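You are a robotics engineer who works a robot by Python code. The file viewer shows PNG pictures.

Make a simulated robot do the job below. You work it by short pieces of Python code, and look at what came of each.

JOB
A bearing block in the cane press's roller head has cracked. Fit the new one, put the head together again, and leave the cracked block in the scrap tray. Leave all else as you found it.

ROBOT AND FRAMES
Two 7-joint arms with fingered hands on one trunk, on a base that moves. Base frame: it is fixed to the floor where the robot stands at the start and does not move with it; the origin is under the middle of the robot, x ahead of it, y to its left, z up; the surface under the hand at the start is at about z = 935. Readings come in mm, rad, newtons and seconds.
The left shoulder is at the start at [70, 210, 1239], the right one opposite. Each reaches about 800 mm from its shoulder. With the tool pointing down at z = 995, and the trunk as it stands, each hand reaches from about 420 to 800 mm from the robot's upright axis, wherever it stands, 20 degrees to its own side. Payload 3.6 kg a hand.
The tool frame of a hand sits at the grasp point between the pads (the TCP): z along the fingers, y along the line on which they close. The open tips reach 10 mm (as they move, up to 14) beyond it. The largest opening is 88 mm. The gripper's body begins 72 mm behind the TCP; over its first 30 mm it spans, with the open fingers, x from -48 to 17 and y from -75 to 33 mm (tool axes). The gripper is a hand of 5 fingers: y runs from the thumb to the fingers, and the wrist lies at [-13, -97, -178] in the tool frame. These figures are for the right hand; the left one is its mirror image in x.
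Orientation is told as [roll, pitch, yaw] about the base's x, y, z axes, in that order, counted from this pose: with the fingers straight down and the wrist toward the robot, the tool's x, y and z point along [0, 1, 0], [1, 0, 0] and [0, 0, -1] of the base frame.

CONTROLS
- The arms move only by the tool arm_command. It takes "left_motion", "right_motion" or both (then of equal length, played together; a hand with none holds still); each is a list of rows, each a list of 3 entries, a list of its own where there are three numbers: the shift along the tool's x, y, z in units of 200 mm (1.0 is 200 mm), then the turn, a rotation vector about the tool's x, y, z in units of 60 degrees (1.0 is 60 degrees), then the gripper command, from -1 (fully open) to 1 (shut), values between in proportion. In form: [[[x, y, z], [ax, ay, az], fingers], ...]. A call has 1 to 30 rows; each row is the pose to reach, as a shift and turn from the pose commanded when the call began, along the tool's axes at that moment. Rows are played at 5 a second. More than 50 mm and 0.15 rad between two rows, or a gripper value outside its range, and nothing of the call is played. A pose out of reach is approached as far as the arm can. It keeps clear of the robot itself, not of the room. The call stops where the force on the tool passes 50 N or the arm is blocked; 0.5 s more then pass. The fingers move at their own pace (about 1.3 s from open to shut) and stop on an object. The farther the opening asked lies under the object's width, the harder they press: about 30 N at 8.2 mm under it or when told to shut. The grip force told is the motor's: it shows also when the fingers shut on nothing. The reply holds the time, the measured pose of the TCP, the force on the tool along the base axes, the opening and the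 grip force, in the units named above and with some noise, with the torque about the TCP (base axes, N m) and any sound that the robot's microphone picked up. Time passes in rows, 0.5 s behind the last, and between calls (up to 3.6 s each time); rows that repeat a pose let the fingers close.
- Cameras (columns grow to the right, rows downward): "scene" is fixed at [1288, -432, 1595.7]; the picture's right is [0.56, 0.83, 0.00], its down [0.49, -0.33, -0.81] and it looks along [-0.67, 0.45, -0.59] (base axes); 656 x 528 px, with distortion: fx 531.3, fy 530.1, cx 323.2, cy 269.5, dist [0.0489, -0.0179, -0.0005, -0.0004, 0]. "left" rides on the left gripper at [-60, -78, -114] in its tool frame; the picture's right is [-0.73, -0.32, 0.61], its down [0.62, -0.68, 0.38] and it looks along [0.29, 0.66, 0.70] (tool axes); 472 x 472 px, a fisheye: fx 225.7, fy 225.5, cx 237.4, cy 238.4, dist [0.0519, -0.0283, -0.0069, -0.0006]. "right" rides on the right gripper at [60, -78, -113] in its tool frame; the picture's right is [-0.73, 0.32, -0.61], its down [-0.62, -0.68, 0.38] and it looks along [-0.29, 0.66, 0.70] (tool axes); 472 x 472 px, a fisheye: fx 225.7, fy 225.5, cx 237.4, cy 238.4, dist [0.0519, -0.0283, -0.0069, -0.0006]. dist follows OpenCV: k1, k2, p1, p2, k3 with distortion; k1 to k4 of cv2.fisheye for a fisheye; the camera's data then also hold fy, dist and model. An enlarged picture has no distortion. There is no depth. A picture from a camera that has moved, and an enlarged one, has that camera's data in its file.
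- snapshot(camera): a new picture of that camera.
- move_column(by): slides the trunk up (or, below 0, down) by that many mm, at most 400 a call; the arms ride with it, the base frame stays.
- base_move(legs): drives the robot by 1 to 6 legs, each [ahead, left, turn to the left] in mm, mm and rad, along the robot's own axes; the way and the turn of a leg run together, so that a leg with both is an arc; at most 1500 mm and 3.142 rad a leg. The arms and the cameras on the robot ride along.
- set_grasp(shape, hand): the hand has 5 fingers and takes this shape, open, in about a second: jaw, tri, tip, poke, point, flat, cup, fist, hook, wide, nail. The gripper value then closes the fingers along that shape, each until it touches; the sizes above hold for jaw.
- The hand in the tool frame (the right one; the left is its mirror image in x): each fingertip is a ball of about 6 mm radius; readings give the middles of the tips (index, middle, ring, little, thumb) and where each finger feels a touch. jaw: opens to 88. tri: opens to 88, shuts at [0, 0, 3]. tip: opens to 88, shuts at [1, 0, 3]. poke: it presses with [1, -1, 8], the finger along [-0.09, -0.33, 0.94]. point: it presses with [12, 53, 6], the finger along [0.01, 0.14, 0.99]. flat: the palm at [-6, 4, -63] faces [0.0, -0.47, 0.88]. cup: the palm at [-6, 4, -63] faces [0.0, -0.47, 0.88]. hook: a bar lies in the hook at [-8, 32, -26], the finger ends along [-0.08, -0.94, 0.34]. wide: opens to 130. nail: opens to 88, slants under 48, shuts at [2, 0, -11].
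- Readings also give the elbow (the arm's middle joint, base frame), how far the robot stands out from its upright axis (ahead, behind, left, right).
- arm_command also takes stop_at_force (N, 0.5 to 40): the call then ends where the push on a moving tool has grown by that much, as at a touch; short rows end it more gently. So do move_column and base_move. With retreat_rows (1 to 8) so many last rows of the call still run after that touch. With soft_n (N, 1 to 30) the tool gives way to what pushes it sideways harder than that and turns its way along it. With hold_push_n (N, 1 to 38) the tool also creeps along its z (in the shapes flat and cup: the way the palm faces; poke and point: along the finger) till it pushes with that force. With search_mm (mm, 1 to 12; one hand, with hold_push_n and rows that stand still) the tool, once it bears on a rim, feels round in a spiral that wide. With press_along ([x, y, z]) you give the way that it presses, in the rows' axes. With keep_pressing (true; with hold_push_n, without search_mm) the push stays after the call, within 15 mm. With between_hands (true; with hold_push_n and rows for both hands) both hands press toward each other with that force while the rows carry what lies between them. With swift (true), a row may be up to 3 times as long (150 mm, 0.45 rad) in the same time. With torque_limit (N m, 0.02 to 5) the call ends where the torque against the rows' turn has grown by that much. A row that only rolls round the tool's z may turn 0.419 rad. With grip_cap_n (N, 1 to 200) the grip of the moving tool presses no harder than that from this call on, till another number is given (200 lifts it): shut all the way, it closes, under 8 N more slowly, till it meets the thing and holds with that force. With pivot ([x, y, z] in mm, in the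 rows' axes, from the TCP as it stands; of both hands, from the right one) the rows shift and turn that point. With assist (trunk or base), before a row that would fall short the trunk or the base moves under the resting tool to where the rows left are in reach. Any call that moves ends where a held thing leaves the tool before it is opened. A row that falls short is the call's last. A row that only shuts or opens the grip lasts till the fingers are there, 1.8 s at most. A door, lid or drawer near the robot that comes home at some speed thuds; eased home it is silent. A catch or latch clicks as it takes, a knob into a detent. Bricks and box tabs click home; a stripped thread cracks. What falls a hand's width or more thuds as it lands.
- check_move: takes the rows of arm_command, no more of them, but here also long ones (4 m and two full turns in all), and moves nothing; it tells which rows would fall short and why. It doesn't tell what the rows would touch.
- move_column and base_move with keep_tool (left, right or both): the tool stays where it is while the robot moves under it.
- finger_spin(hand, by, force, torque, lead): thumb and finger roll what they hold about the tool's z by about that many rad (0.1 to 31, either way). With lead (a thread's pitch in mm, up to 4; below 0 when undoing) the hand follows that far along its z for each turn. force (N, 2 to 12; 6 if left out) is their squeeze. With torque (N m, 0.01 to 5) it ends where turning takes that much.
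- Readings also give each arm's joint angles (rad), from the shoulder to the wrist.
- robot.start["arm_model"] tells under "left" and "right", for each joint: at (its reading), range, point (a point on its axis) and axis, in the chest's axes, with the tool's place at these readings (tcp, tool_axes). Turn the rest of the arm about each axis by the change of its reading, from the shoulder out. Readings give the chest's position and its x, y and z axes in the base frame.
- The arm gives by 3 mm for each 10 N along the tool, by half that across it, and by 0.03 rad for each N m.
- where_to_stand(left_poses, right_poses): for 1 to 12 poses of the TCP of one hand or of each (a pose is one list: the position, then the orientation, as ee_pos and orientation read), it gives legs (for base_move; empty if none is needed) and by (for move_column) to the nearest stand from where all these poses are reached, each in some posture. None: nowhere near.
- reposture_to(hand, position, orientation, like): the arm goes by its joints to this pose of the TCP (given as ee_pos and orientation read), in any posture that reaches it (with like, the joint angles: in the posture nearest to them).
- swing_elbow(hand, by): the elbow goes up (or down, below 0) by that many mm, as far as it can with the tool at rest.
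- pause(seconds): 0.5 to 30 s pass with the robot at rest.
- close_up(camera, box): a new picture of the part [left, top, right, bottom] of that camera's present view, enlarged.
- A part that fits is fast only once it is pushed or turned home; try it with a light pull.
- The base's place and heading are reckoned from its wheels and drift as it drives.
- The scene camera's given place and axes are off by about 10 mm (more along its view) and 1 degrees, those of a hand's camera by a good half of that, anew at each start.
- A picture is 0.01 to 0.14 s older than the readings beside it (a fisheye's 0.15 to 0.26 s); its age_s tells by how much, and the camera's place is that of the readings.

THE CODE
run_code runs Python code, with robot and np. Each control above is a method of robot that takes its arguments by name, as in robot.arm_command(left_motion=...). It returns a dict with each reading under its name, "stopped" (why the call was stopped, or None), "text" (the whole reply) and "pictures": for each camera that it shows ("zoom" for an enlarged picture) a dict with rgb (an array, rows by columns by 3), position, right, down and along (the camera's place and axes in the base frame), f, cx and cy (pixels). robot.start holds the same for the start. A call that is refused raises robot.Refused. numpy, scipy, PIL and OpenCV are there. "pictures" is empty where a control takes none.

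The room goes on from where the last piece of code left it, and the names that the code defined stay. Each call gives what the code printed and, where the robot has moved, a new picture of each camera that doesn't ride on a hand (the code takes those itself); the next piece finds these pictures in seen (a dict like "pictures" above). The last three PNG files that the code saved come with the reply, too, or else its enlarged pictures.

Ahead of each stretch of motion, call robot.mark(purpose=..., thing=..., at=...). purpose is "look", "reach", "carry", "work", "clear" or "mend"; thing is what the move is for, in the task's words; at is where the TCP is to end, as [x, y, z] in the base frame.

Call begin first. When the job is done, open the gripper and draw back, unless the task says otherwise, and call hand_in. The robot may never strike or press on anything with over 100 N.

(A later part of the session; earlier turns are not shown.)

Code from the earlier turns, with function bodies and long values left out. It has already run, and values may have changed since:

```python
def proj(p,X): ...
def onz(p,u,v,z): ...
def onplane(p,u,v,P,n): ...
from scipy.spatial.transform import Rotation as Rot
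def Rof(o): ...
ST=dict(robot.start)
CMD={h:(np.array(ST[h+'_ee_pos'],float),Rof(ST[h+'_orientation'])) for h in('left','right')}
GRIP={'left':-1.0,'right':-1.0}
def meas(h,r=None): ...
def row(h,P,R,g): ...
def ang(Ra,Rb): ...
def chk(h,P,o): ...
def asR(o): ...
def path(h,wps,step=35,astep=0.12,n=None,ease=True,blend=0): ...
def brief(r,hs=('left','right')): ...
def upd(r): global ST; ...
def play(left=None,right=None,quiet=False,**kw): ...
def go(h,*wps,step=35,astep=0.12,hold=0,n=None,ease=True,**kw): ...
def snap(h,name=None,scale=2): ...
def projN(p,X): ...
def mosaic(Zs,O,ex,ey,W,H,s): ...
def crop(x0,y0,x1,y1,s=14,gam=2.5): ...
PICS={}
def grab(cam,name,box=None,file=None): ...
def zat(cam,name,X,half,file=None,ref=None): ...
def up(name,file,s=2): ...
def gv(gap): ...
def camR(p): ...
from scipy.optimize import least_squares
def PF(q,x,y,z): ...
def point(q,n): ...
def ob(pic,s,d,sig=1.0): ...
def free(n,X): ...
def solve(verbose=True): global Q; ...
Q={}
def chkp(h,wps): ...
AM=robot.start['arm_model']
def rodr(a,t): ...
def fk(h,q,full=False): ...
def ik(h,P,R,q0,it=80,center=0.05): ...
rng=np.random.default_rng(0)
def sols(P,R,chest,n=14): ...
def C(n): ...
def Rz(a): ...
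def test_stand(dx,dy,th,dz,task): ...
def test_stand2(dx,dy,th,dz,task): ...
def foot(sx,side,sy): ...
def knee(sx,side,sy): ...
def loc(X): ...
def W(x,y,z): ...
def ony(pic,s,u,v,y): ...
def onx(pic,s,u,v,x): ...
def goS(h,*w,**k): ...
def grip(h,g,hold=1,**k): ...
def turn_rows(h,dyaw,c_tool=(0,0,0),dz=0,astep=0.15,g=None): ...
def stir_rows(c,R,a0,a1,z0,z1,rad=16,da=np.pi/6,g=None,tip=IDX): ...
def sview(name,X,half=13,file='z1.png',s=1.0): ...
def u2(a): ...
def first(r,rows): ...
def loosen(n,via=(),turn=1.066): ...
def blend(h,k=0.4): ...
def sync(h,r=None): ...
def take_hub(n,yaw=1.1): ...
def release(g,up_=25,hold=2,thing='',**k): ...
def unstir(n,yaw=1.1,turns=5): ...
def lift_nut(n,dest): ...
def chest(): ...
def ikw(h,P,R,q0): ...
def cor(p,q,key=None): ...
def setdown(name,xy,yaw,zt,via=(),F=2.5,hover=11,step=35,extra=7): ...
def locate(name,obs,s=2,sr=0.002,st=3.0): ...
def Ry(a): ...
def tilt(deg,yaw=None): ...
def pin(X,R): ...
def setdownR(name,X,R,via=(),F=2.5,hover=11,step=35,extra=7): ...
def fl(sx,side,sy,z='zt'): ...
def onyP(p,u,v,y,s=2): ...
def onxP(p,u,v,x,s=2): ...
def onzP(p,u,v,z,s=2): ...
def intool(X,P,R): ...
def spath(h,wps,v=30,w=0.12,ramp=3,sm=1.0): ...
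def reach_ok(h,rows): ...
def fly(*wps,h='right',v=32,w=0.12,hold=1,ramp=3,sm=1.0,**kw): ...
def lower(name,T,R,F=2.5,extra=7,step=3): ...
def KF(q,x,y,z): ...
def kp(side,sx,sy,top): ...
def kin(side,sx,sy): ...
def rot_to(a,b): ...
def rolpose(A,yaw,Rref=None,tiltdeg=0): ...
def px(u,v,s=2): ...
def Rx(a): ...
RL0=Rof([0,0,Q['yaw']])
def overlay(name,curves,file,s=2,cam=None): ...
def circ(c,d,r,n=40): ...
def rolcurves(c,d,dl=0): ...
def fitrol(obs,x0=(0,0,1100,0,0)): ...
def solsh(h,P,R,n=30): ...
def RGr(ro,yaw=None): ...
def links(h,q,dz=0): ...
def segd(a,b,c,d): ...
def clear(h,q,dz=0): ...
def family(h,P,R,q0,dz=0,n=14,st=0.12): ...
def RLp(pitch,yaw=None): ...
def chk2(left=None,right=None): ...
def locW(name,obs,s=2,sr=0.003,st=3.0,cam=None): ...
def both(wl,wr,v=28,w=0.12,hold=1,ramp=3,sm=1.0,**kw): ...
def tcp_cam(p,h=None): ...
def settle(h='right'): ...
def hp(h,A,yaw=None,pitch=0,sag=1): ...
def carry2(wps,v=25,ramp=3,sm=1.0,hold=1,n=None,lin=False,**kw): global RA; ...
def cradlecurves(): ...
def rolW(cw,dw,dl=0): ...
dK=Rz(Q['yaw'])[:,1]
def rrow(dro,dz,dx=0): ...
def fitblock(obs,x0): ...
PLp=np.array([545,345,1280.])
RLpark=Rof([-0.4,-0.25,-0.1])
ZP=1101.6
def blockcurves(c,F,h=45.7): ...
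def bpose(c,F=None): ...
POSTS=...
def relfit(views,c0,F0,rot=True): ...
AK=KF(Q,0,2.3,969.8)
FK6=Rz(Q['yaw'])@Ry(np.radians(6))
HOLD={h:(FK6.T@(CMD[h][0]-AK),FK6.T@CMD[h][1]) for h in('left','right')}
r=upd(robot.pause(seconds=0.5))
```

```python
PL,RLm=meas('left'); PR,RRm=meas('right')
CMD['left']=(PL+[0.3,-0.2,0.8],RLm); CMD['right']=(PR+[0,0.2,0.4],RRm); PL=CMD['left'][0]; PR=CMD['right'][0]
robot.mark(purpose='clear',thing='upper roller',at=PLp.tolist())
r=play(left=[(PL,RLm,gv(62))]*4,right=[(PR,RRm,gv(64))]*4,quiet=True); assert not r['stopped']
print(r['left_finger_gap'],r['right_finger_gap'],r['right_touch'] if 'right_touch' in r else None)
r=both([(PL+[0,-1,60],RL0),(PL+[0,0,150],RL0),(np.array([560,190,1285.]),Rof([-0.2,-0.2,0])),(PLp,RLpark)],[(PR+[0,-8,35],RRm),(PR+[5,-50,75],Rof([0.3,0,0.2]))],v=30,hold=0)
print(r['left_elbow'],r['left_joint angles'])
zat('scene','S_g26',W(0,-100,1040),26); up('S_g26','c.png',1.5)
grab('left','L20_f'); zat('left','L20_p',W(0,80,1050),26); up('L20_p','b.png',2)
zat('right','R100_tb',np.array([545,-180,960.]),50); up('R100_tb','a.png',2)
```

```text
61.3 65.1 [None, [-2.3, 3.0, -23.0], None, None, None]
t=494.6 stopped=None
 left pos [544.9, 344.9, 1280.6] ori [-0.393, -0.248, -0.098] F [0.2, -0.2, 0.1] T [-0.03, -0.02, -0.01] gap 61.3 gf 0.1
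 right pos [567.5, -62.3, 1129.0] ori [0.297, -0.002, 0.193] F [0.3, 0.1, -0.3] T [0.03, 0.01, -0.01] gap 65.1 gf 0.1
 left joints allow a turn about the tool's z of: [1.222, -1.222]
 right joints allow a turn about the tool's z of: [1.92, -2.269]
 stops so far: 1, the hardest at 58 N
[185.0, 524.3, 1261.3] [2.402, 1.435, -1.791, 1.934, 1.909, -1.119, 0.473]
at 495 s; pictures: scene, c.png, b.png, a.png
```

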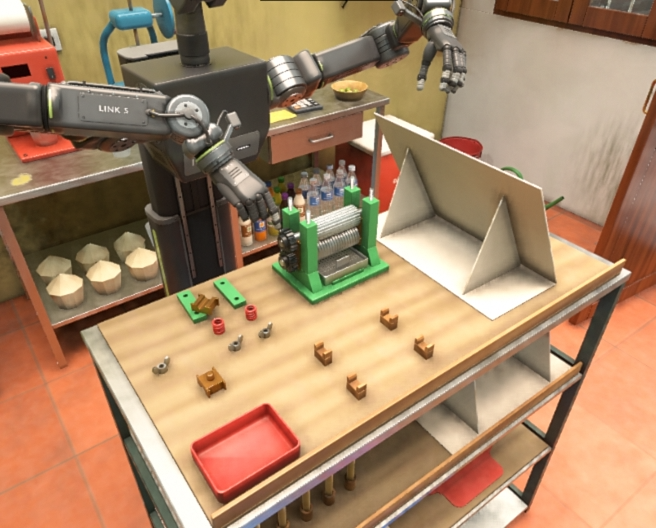

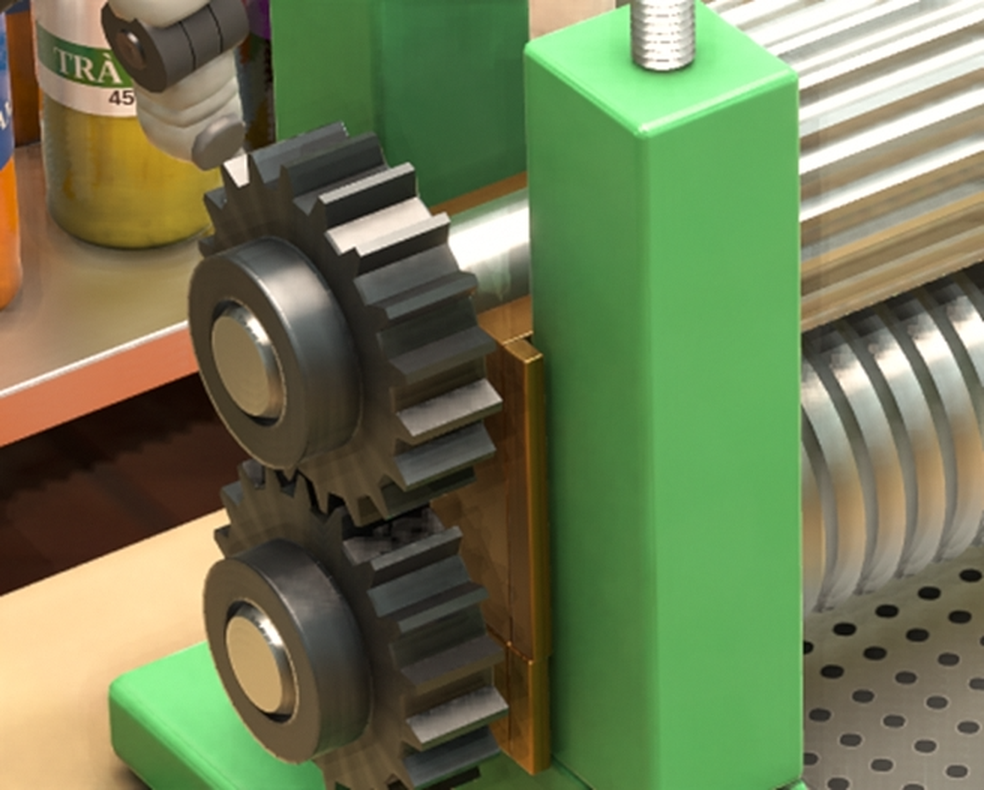

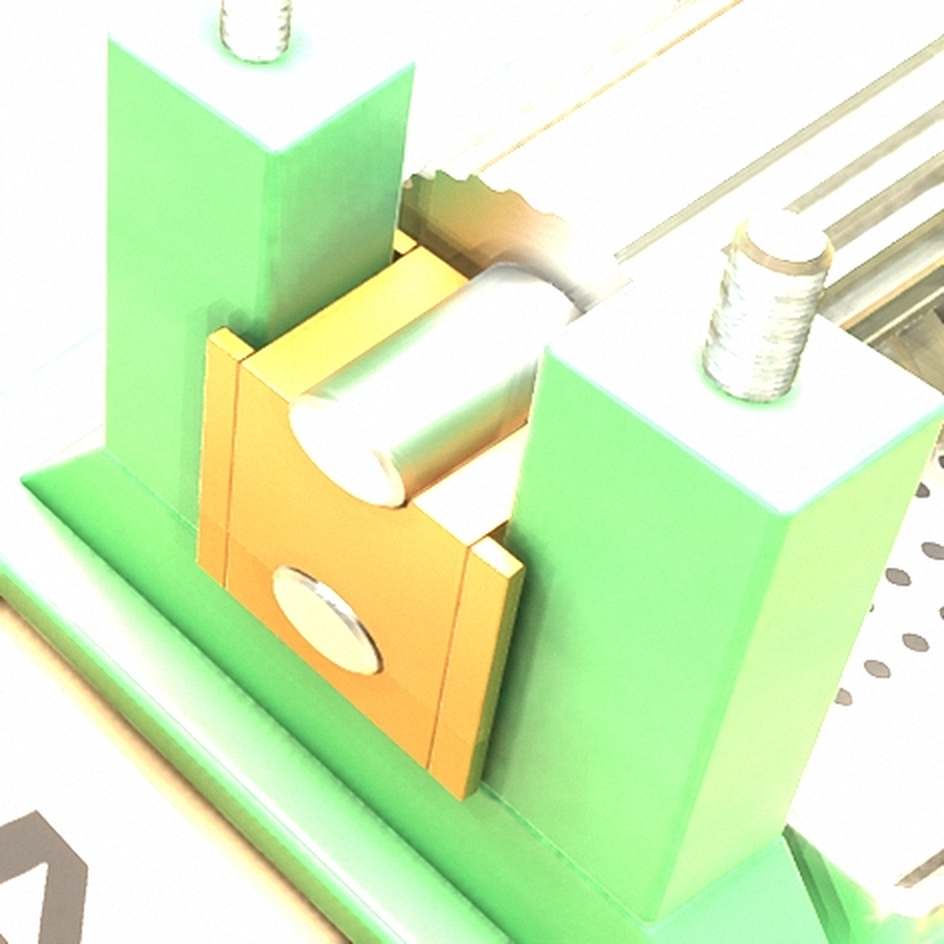

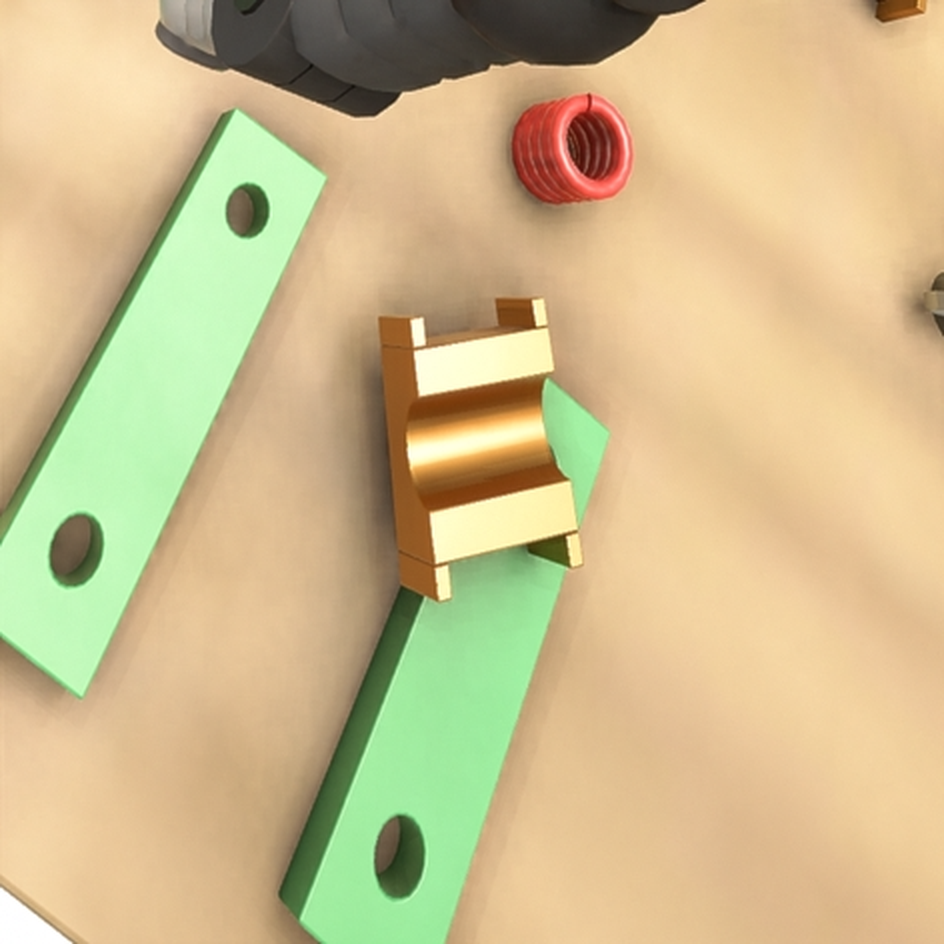

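```python
zat('scene','S_tb2',np.array([545,-180,965.]),19); up('S_tb2','a.png',1.5)
zat('scene','S_tl2',np.array([717,-250,955.]),17); up('S_tl2','b.png',1.5)
zat('scene','S_pk',np.array([610,-200,950.]),80); up('S_pk','c.png',1.5)
```

```text
at 495 s; pictures: a.png, b.png, c.png
```

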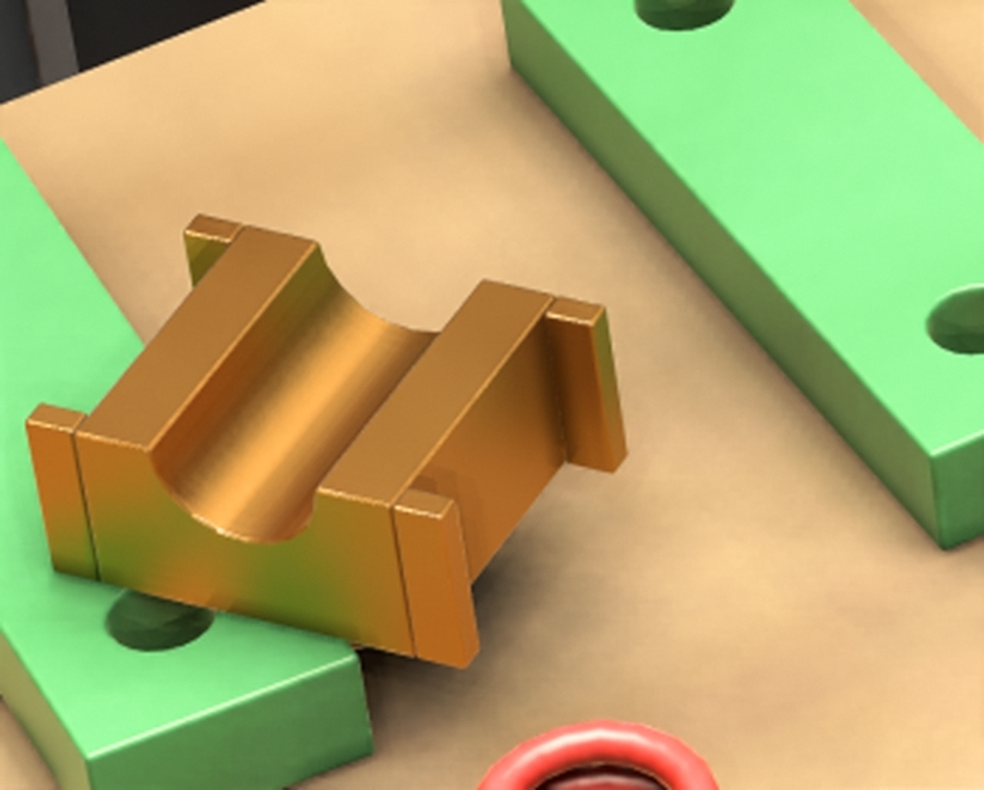

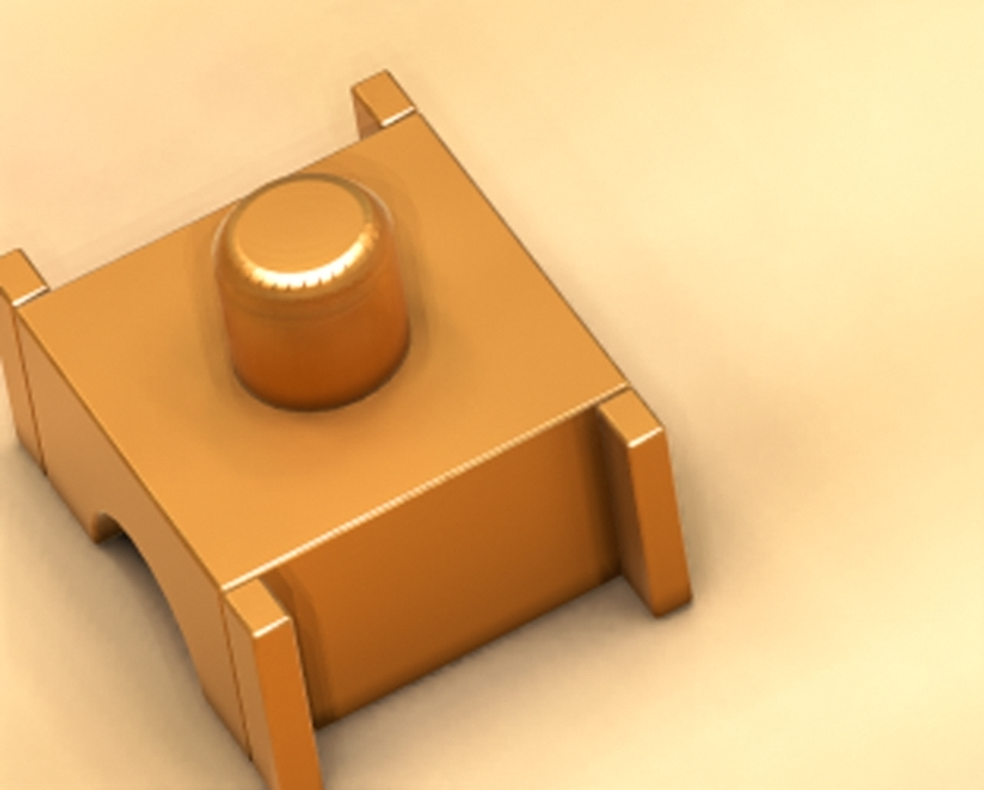

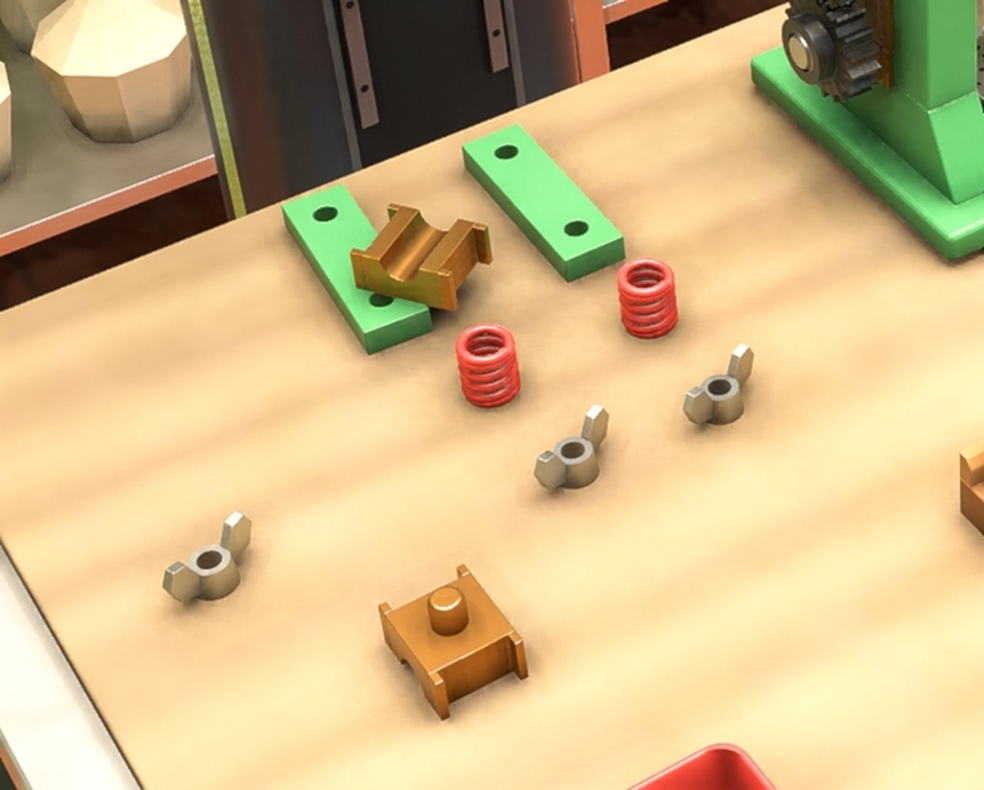

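```python
def partfit(views,c0,F0,flat=None,sig=None):
    """views: (camera,scale,[(part point,uv)]); the first camera is trusted, the others may shift"""
    def unpack(x):
        c=c0+x[:3]; F=Rot.from_rotvec(x[3:6]*0.05).as_matrix()@F0; cams=[]
        for i,(p,s,_) in enumerate(views):
            o=dict(p); o['position']=p['position']+x[6+3*i:9+3*i]*(sig[i] if sig else 1.5); cams.append(o)
        return c,F,cams
    def f(x):
        c,F,cams=unpack(x); o=[(proj(cam,c+F@np.array(X,float))-px(*uv,s))*s/2 for cam,(p,s,B) in zip(cams,views) for X,uv in B]
        ex=[] if flat is None else [(c[2]-flat)*5,x[3]*50,x[4]*50]
        return np.r_[np.concatenate(o),x[6:],ex]
    so=least_squares(f,np.zeros(6+3*len(views))); c,F,cams=unpack(so.x); n=sum(len(v[2]) for v in views)*2
    print('c',c.round(1),'yaw',np.arctan2(F[1,0],F[0,0]).round(3),'F',F.round(2).tolist(),'rms',np.sqrt(np.mean(so.fun[:n]**2)).round(2),'shifts',[(cam['position']-v[0]['position']).round(1) for cam,v in zip(cams,views)])
    return c,F
a,g=20.8,15.8
cR,FR=partfit([(C('S_tb2'),1.5,[((a,g,8.5),(606,307)),((a,-g,8.5),(441,517)),((-a,-g,8.5),(26,423)),((-a,g,8.5),(196,214)),((a,g,-8.5),(628,457)),((-a,-g,-8.5),(54,571)),((a,-g,-8.5),(465,669))]),
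 (cor(PICS['R100_tb'],Q),2,[((a,g,8.5),(411,318)),((a,-g,8.5),(541,298)),((-a,-g,8.5),(582,566)),((-a,g,8.5),(440,601)),((a,g,-8.5),(379,316)),((-a,g,-8.5),(402,585))])],np.array([545,-180,965.]),Rz(0.6))
cLb,FLb=partfit([(C('S_tl2'),1.5,[((-a,g,8.5),(387,69)),((a,g,8.5),(664,428)),((a,-g,8.5),(253,637)),((a,g,-8.5),(693,601)),((-15.85,-g,8.5),(13,304)),((15.85,-g,8.5),(222,590)),((15.85,g,8.5),(629,385)),((-15.85,g,8.5),(417,110))])],np.array([717,-250,951.5]),Rz(0.03),flat=951.5,sig=[0.2])
pk=C('S_pk')
for n,uv,z in (('sprR',(487,340),968),('sprL',(646,275),968),('nutA',(719,386),953),('nutB',(573,450),953),('nutC',(209,559),953),('capRn',(325,214),954.4),('capRf',(381,299),954.4),('capLn',(506,152),954.4),('capLf',(576,229),954.4)): print(n,onz(pk,*px(*uv,1.5),z).round(1))
```

```text
c [ 542.7 -183.6  965.1] yaw 0.657 F [[0.79, -0.61, -0.01], [0.61, 0.79, 0.01], [-0.0, -0.01, 1.0]] rms 1.03 shifts [array([-1.3, -1. ,  0. ]), array([ 1.3,  1. , -0. ])]
c [ 715.6 -250.   951.5] yaw 0.04 F [[1.0, -0.04, 0.0], [0.04, 1.0, 0.0], [-0.0, -0.0, 1.0]] rms 1.55 shifts [array([ 0., -0.,  0.])]
sprR [ 604.4 -183.6  968. ]
sprL [ 604.4 -118.3  968. ]
nutA [ 658.5 -118.2  953. ]
nutB [ 658.6 -177.5  953. ]
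nutC [ 636.9 -303.7  953. ]
capRn [ 485.8 -199.5  954.4]
capRf [ 545.8 -201.8  954.4]
capLn [ 489.2 -122.8  954.4]
capLf [ 549.6 -121.4  954.4]
at 495 s; pictures: none, as the robot has not moved
```

```python
Pn,Rn=tcp_cam(PICS['R90_n']); p3=C('S_n3')
for nm,uv,xp in (('little PIP',(368,285),-40),('little DIP',(262,193),-38),('ring PIP',(458,322),-29),('middle PIP',(712,312),-15),('middle DIP',(617,470),-14),('thumb IP',(168,284),-7)):
    print(nm,intool(onplane(p3,*px(*uv,1.5),Pn+Rn@[xp,0,0],Rn[:,0]),Pn,Rn))
q0=np.array(ST['right_joint angles']); ch,CA=chest()
def walk(poses,q=None,h='right',n=6):
    q=np.array(ST[h+'_joint angles']) if q is None else q; prev=CMD[h]
    for nm,P,R in poses:
        worst=0;mm=9
        for k in range(1,n+1):
            Pk=prev[0]+(P-prev[0])*k/n; Rk=prev[1]@Rot.from_rotvec(Rot.from_matrix(prev[1].T@R).as_rotvec()*k/n).as_matrix()
            q,e,mg,_=ik(h,CA.T@(Pk-ch),CA.T@Rk,q,it=30,center=0.03); worst=max(worst,e); mm=min(mm,mg)
        print(nm,q.round(2),'err',round(worst,1),'mg',round(mm,2),'elbow',links(h,q)[3].round(),'wrist',links(h,q)[5].round(),'cam',(P+R@[63.5,-86,-121]).round()); prev=(P,R)
    return q
SP=np.array([735,-205,963.])
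seq=[('tbL',np.array([713,-250,958.]),tilt(14)),('slotL',W(-3,75,1090),tilt(14)),('up',np.array([560,-60,1190.]),tilt(0,0.4)),('s1',np.array([545,-181,965.]),tilt(-30,-0.914)),('lift',np.array([620,-200,1040.]),tilt(0,-0.5)),('s1end',SP,tilt(58,0)),('mid',SP+[0,0,60],tilt(0,0)),('s2',SP+[0,0,14],tilt(-55,0)),('lift',np.array([680,-120,1100.]),tilt(-10,0.7)),('slotR',W(-12,-75,1090),tilt(35))]
walk(seq); print(chkp('right',[(P,R) for _,P,R in seq]))
```

```text
little PIP [-40.     6.54 -35.23]
little DIP [-38.    -6.96 -43.04]
ring PIP [-29.    14.55 -27.1 ]
middle PIP [-15.    40.88 -26.84]
middle DIP [-14.    31.21  -4.49]
thumb IP [ -7.   -25.97 -14.  ]
tbL [ 1.29  1.01 -1.39  1.29  2.05 -1.1  -1.5 ] err 0.0 mg 0.31 elbow [ 405. -423. 1166.] wrist [ 686. -348. 1134.] cam [ 625. -339. 1060.]
slotL [ 1.67  0.28 -1.52  1.76  1.46 -0.98 -0.04] err 0.0 mg 0.39 elbow [ 507. -223. 1245.] wrist [ 530.   68. 1266.] cam [ 470.   77. 1192.]
up [ 2.24  0.86 -1.76  2.19  1.55 -1.25  1.08] err 0.0 mg 0.16 elbow [ 398. -391. 1347.] wrist [ 476. -109. 1368.] cam [ 456.  -35. 1311.]
s1 [ 1.94  0.96 -2.46  2.51  0.47 -1.41  2.99] err 42.1 mg 0.0 elbow [ 409. -418. 1261.] wrist [ 417. -167. 1110.] cam [ 488. -116. 1102.]
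lift [ 2.11  0.96 -2.18  2.18  1.08 -1.41  1.85] err 22.3 mg 0.0 elbow [ 400. -415. 1298.] wrist [ 529. -165. 1218.] cam [ 575. -103. 1161.]
s1end [ 1.85  0.23 -2.55  1.49  0.99 -1.41  1.21] err 1.2 mg 0.0 elbow [ 503. -220. 1273.] wrist [ 638.  -61. 1068.] cam [649. -69. 973.]
mid [ 1.69  0.96 -1.77  1.71  1.09 -1.06  1.  ] err 0.0 mg 0.01 elbow [ 421. -412. 1230.] wrist [ 638. -218. 1201.] cam [ 649. -142. 1144.]
s2 [ 0.87  1.09 -1.04  1.44  2.11 -0.53  0.2 ] err 0.0 mg 0.47 elbow [ 362. -441. 1117.] wrist [ 638. -358. 1069.] cam [ 649. -268. 1098.]
lift [ 1.49  0.95 -1.27  1.71  1.61 -1.14  0.2 ] err 0.0 mg 0.27 elbow [ 424. -408. 1205.] wrist [ 634. -216. 1273.] cam [ 587. -144. 1230.]
slotR [ 1.63  0.81 -1.51  2.34  1.06 -0.97 -0.01] err 0.0 mg 0.18 elbow [ 451. -376. 1227.] wrist [ 466.  -84. 1243.] cam [ 435.  -74. 1153.]
right hand would fall short: row 4, 5 (row 4: joint 4 at its end (1 is at the shoulder); short by 145.0 mm and 0.785 rad; another posture of the arm reaches the last pose; with assist the robot looks for a place from which the rows are in reach)
at 495 s; pictures: scene
```

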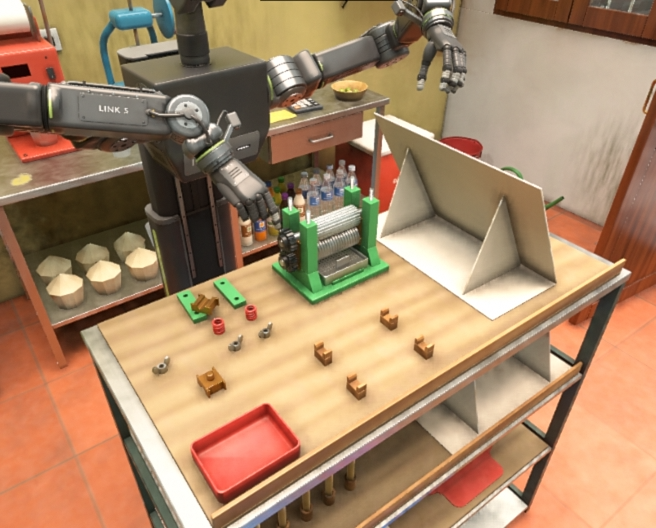

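```python
def bestsol(P,R,dz,h='right',n=10,sgn=-1):
    lo_,hi_=np.array(AM[h]['range']).T; o=[]
    for i in range(n):
        s=np.array([1.6,0.7,-1.6,1.7,1.2,-1.0,0.5])+rng.normal(0,0.6,7)*[1,.5,1,.5,1.3,.3,2]
        q,e,mg,_=ikw(h,np.array(P)-[0,0,dz],R,s)
        if e<1 and q[5]*sgn>0: o.append((mg,q))
    if not o: return None
    mg,q=max(o,key=lambda t:t[0]); return round(mg,2),q.round(2).tolist(),links(h,q,dz)[3].round().tolist()
for dz in (0,100,180):
    print('dz',dz)
    for th in (-30,-20): print(' s1 -0.914',th,bestsol([545,-181,965],tilt(th,-0.914),dz))
    for th in (-20,-10,50): print(' s1 2.228',th,bestsol([541,-185,965],tilt(th,2.228),dz))
    for ps in (0.0,0.35,0.7): print(' end',ps,bestsol(SP,tilt(58,ps),dz,n=5),bestsol(SP+[0,0,14],tilt(-55,ps),dz,n=5))
```

```text
dz 0
 s1 -0.914 -30 None
 s1 -0.914 -20 None
 s1 2.228 -20 None
 s1 2.228 -10 (np.float64(0.0), [1.63, 0.98, -1.88, 1.69, 2.24, -1.41, -1.52], [417.0, -416.0, 1215.0])
 s1 2.228 50 (np.float64(0.43), [0.66, 1.5, -1.05, 2.08, 2.42, -0.7, -2.52], [270.0, -495.0, 1185.0])
 end 0.0 (np.float64(0.13), [0.52, -0.25, -0.01, 1.49, -1.13, -1.29, -0.32], [366.0, -103.0, 969.0]) (np.float64(0.78), [0.7, 1.02, -0.76, 1.44, 1.91, -0.64, 0.29], [356.0, -433.0, 1090.0])
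 end 0.35 None (np.float64(0.29), [0.86, 0.82, -0.71, 1.04, 2.07, -1.13, -0.15], [404.0, -389.0, 1084.0])
 end 0.7 (np.float64(0.21), [1.21, 0.91, -1.58, 1.9, 0.08, -1.21, 0.43], [420.0, -400.0, 1137.0]) None
dz 100
 s1 -0.914 -30 (np.float64(0.13), [-0.32, -0.01, -0.04, 2.34, -0.35, -1.28, 1.18], [134.0, -199.0, 1012.0])
 s1 -0.914 -20 (np.float64(0.01), [-0.22, -0.2, 0.01, 2.31, -0.5, -1.4, 0.92], [159.0, -138.0, 1013.0])
 s1 2.228 -20 (np.float64(0.0), [1.4, 0.79, -1.92, 1.41, 2.2, -1.41, -1.58], [450.0, -372.0, 1263.0])
 s1 2.228 -10 (np.float64(0.09), [1.33, 0.91, -1.78, 1.55, 2.11, -1.32, -1.62], [424.0, -401.0, 1256.0])
 s1 2.228 50 (np.float64(0.5), [-0.07, 1.11, -0.34, 1.88, 2.03, -0.89, -2.5], [245.0, -463.0, 1165.0])
 end 0.0 (np.float64(0.2), [0.45, -0.14, -0.12, 1.25, -1.11, -1.22, 0.0], [355.0, -135.0, 1053.0]) (np.float64(0.69), [0.48, 0.76, -0.48, 1.21, 1.83, -0.73, 0.01], [351.0, -384.0, 1119.0])
 end 0.35 (np.float64(0.32), [0.32, 0.11, -0.3, 1.53, -0.72, -1.09, -0.19], [325.0, -210.0, 1031.0]) (np.float64(0.24), [0.8, 0.63, -0.64, 0.69, 2.03, -1.17, -0.45], [418.0, -343.0, 1150.0])
 end 0.7 (np.float64(0.34), [0.76, 0.78, -1.26, 1.68, -0.21, -1.07, 0.38], [389.0, -375.0, 1147.0]) None
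dz 180
 s1 -0.914 -30 (np.float64(0.31), [-0.35, 0.22, -0.18, 2.1, -0.4, -1.1, 1.55], [132.0, -266.0, 1100.0])
 s1 -0.914 -20 (np.float64(0.12), [-0.27, 0.14, -0.18, 2.09, -0.43, -1.29, 1.38], [153.0, -240.0, 1091.0])
 s1 2.228 -20 (np.float64(0.03), [1.18, 0.69, -1.82, 1.19, 2.12, -1.38, -1.7], [450.0, -346.0, 1289.0])
 s1 2.228 -10 (np.float64(0.14), [1.11, 0.81, -1.69, 1.35, 2.02, -1.28, -1.74], [426.0, -378.0, 1286.0])
 s1 2.228 50 (np.float64(0.37), [-0.1, 0.82, -0.26, 1.65, 1.85, -1.05, -2.64], [229.0, -413.0, 1176.0])
 end 0.0 (np.float64(0.22), [0.51, -0.03, -0.32, 0.93, -1.03, -1.19, 0.34], [372.0, -161.0, 1139.0]) (np.float64(0.58), [0.48, 0.53, -0.3, 0.87, 1.79, -0.83, -0.33], [364.0, -329.0, 1167.0])
 end 0.35 (np.float64(0.41), [0.35, 0.19, -0.48, 1.26, -0.77, -1.0, 0.16], [335.0, -228.0, 1117.0]) None
 end 0.7 (np.float64(0.61), [0.36, 0.5, -0.75, 1.42, -0.5, -0.8, 0.16], [332.0, -315.0, 1140.0]) None
at 495 s; pictures: none, as the robot has not moved
```

```python
def tbcurves(c,F): return blockcurves(c+F@[0,0,8.5],F,17)+[circ(c+F@[0,0,z],F[:,2],6) for z in(8.5,21)]
TIP=np.array([0,0,2.6])
RB=tilt(14,np.arctan2(FLb[1,1],FLb[0,1])); TB=cLb+FLb@[-4,0,3.5]-RB@TIP
robot.mark(purpose='reach',thing='left top block',at=TB.tolist())
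r=upd(robot.set_grasp(shape='tri',hand='right')); GRIP['right']=-1; settle()
r=fly((np.array([650,-170,1100.]),tilt(8,0.9),gv(66)),(TB+[-4,4,70],RB,gv(54)),(TB+[0,0,26],RB,gv(50)),v=32,w=0.14,hold=1)
print(settle()-(TB+[0,0,26]))
zat('right','R101_t',cLb,52); overlay('R101_t',tbcurves(cLb,FLb),'a.png',2,cam=cor(PICS['R101_t'],Q))
```

```text
t=499.5 stopped=None
 right pos [712.8, -250.0, 982.6] ori [-0.245, 0.002, 1.615] F [0.2, 0.8, 0.6] T [-0.01, -0.01, 0.02] gap 51.3 gf 0.1
 right joints allow a turn about the tool's z of: [0.698, -0.873]
 stops so far: 1, the hardest at 58 N
[ 1.27 -0.2  -0.26]
at 500 s; pictures: scene, a.png
```

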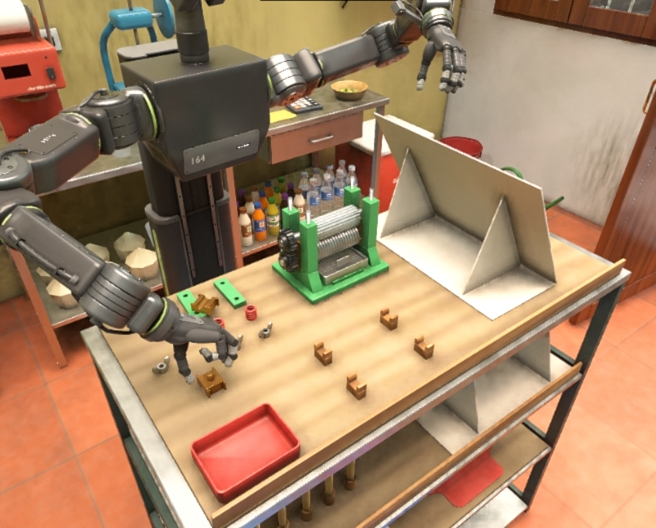

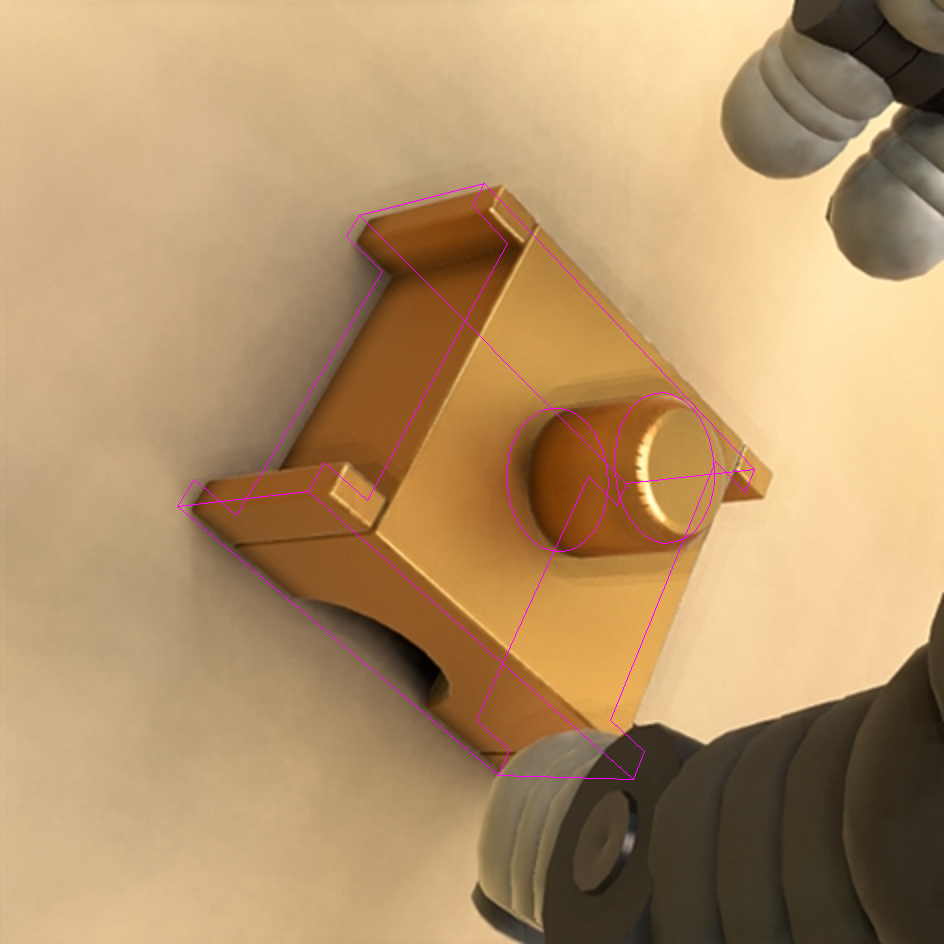

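```python
cL2,FL2=partfit([(cor(PICS['R101_t'],Q),2,[((-a,g,8.5),(502,186)),((-a,-g,8.5),(331,493)),((a,g,8.5),(773,477)),((-a,g,-8.5),(369,220)),((-a,-g,-8.5),(194,508)),((-15.85,-g,8.5),(377,531)),((-15.85,g,8.5),(538,227)),((15.85,-g,-8.5),(483,753))])],cLb,FLb,sig=[0.01])
def aim(name,Ptarget):
    """command that takes the TCP, as the hand camera of picture `name` has it, to Ptarget"""
    return CMD['right'][0]+(Ptarget-tcp_cam(PICS[name])[0])
TB2=cL2+FLb@[-4,0,3.5]-RB@TIP; T=aim('R101_t',TB2); print(TB2,T,TB)
assert np.linalg.norm(T-TB)<4.5
r=go('right',(T,RB,gv(44)),step=8,ease=False,stop_at_force=4,quiet=True); assert not r['stopped']
r=grip('right',1,hold=3,grip_cap_n=14); print(r['right_fingertips'])
zat('right','R102_t',cL2,60); overlay('R102_t',tbcurves(cL2,FLb),'a.png',2,cam=cor(PICS['R102_t'],Q))
zat('scene','S_tl3',cL2+[0,0,8],24); up('S_tl3','b.png',1.5)
```

```text
c [ 716.3 -250.1  953.2] yaw 0.034 F [[1.0, -0.03, -0.0], [0.03, 1.0, 0.02], [-0.0, -0.02, 1.0]] rms 1.23 shifts [array([ 0.,  0., -0.])]
[ 711.64 -250.3   959.27] [ 711.34 -250.14  959.2 ] [ 710.96 -250.14  957.51]
t=503.6 stopped=None
 right pos [710.8, -252.8, 959.6] ori [-0.25, -0.005, 1.614] F [-0.3, 0.6, -0.3] T [0.04, 0.01, 0.05] gap 27.9 gf 13.3
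 left_mean force: [0.25, -0.14, 0.02]
 right_mean force: [0.11, 0.05, 0.22]
 right_touch: [[7.1, 16.3, 2.6], [-7.9, 15.6, 2.7], None, None, [0.5, -15.6, 1.6]]
 right joints allow a turn about the tool's z of: [0.698, -0.873]
 stops so far: 1, the hardest at 58 N
[[7.5, 18.8, 3.5], [-8.9, 19.7, 3.7], [-21.3, -5.8, -52.5], [-30.3, -7.2, -57.1], [0.0, -19.7, 1.9]]
at 504 s; pictures: scene, a.png, b.png
```

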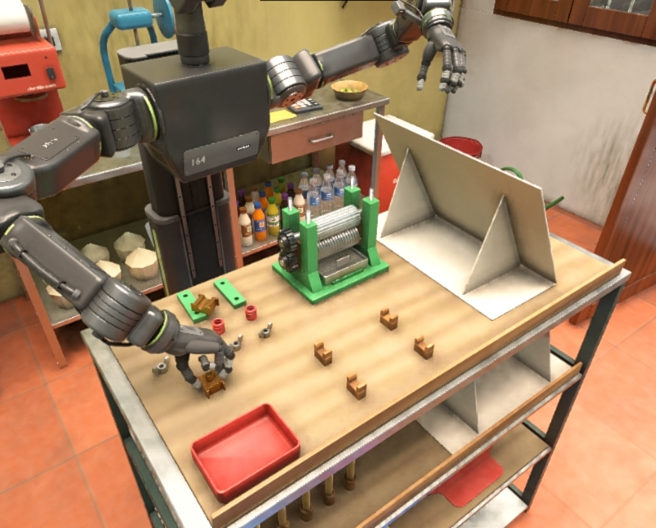

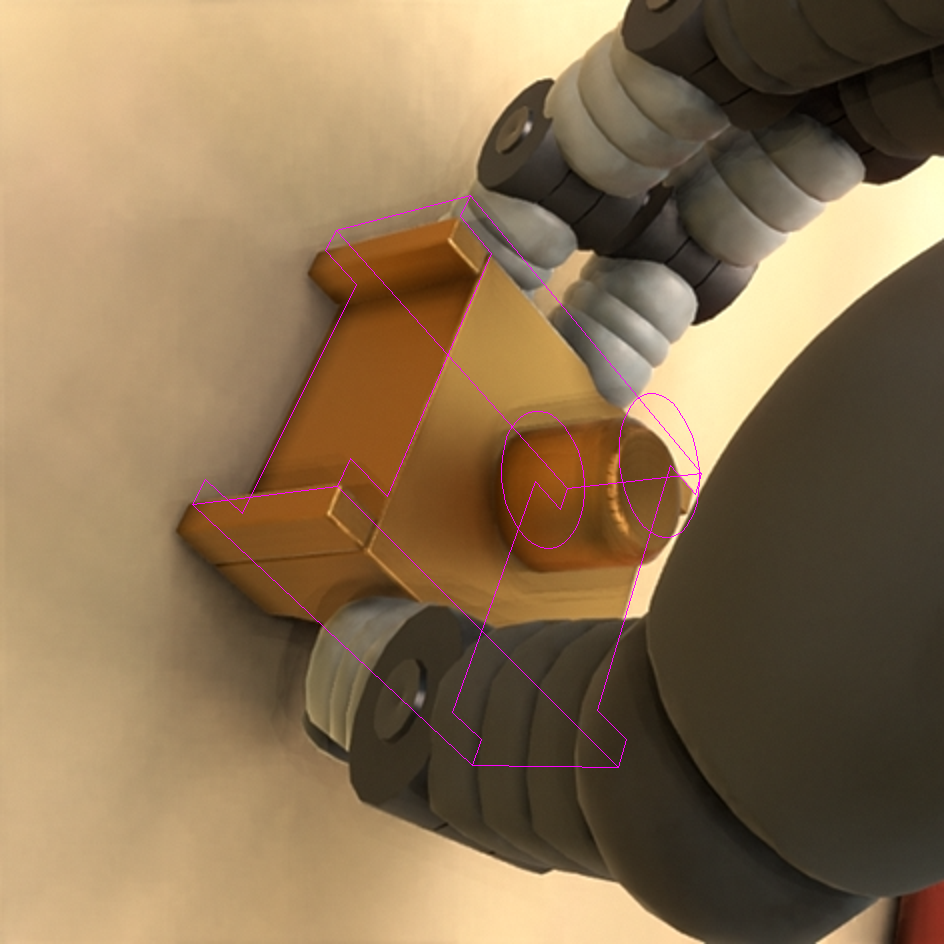

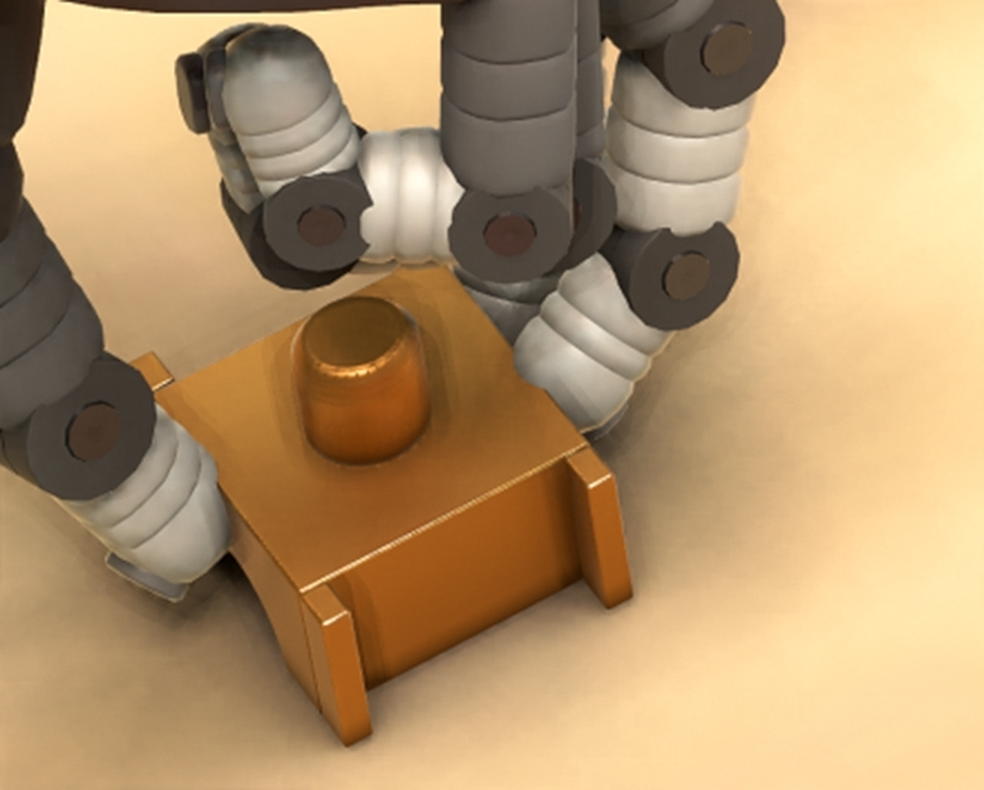

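```python
c_,F_=partfit([(cor(PICS['R102_t'],Q),2,[((-a,g,8.5),(457,219)),((-a,-g,8.5),(327,513)),((-a,g,-8.5),(318,251)),((-a,-g,-8.5),(177,531)),((-15.85,-g,8.5),(369,550)),((-15.85,g,8.5),(490,257)),((-15.85,-g,-8.5),(216,565)),((0,0,21),(648,492))])],cL2,FLb,sig=[0.01])
def inhand(name,c,F):
    Pc,Rc=tcp_cam(PICS[name]); H=dict(c=Rc.T@(c-Pc),F=Rc.T@F)
    T=[t for t in ST['right_fingertips']]
    print('tips in part frame',[ (F.T@(Pc+Rc@np.array(T[i])-c)).round(1).tolist() for i in(0,1,4)]); return H
BH=inhand('R102_t',c_,F_); print(BH['c'],Rot.from_matrix(F_.T@FLb).as_rotvec(degrees=True))
```

```text
c [ 716.7 -252.4  951.9] yaw 0.037 F [[1.0, -0.04, 0.03], [0.04, 1.0, 0.03], [-0.03, -0.02, 1.0]] rms 0.7 shifts [array([-0., -0.,  0.])]
tips in part frame [[-12.6, 18.7, 2.0], [3.2, 19.6, 6.3], [-5.6, -19.9, 4.4]]
[-4.07 -0.01  8.3 ] [ 1.38 -1.84  0.13]
at 504 s; pictures: none, as the robot has not moved
```

```python
settle(); P0,R0_=CMD['right']
BH['F']=tcp_cam(PICS['R102_t'])[1].T@Rot.from_matrix([F_,FLb]).mean().as_matrix()
hov=bpose(W(0,75.6,ZP+6+8.5))
robot.mark(purpose='carry',thing='left top block',at=bpose(W(0,75.6,1086))[0].tolist())
r=fly((P0+[0,0,45],R0_),(P0+[-25,50,150],R0_),(np.array([620,10,1180.]),hov[1]),(hov[0]+[3,-14,48],hov[1]),hov,v=30,w=0.11,ramp=3,hold=2)
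print(r['right_fingertips']); settle()
zat('right','R103_t',W(0,72,1112),60); pc=cor(PICS['R103_t'],Q); Pc2,Rc2=tcp_cam(PICS['R103_t'])
up('R103_t','b.png',2)
zat('scene','S_tl4',W(0,75,1112),20); up('S_tl4','c.png',1.5)
overlay('R103_t',tbcurves(Pc2+Rc2@BH['c'],Rc2@BH['F'])+POSTS,'a.png',2,cam=pc)
```

```text
t=508.9 stopped=None
 right pos [557.7, 168.9, 1124.7] ori [-0.263, -0.012, 1.609] F [-0.4, 0.5, -1.1] T [0.0, -0.01, 0.03] gap 25.7 gf 14.3
 left_mean force: [-0.14, -0.23, -0.16]
 right_mean force: [0.01, -0.12, -1.15]
 right_touch: [[7.3, 14.8, 2.4], [-7.9, 15.9, 3.6], None, None, [-0.4, -16.1, 3.4]]
 right joints allow a turn about the tool's z of: [0.175, -1.222]
 stops so far: 1, the hardest at 58 N
[[8.7, 18.9, 3.3], [-8.2, 18.8, 2.8], [-21.1, -3.6, -55.4], [-31.0, -4.9, -59.2], [-0.1, -20.0, 2.5]]
at 509 s; pictures: scene, b.png, c.png, a.png
```

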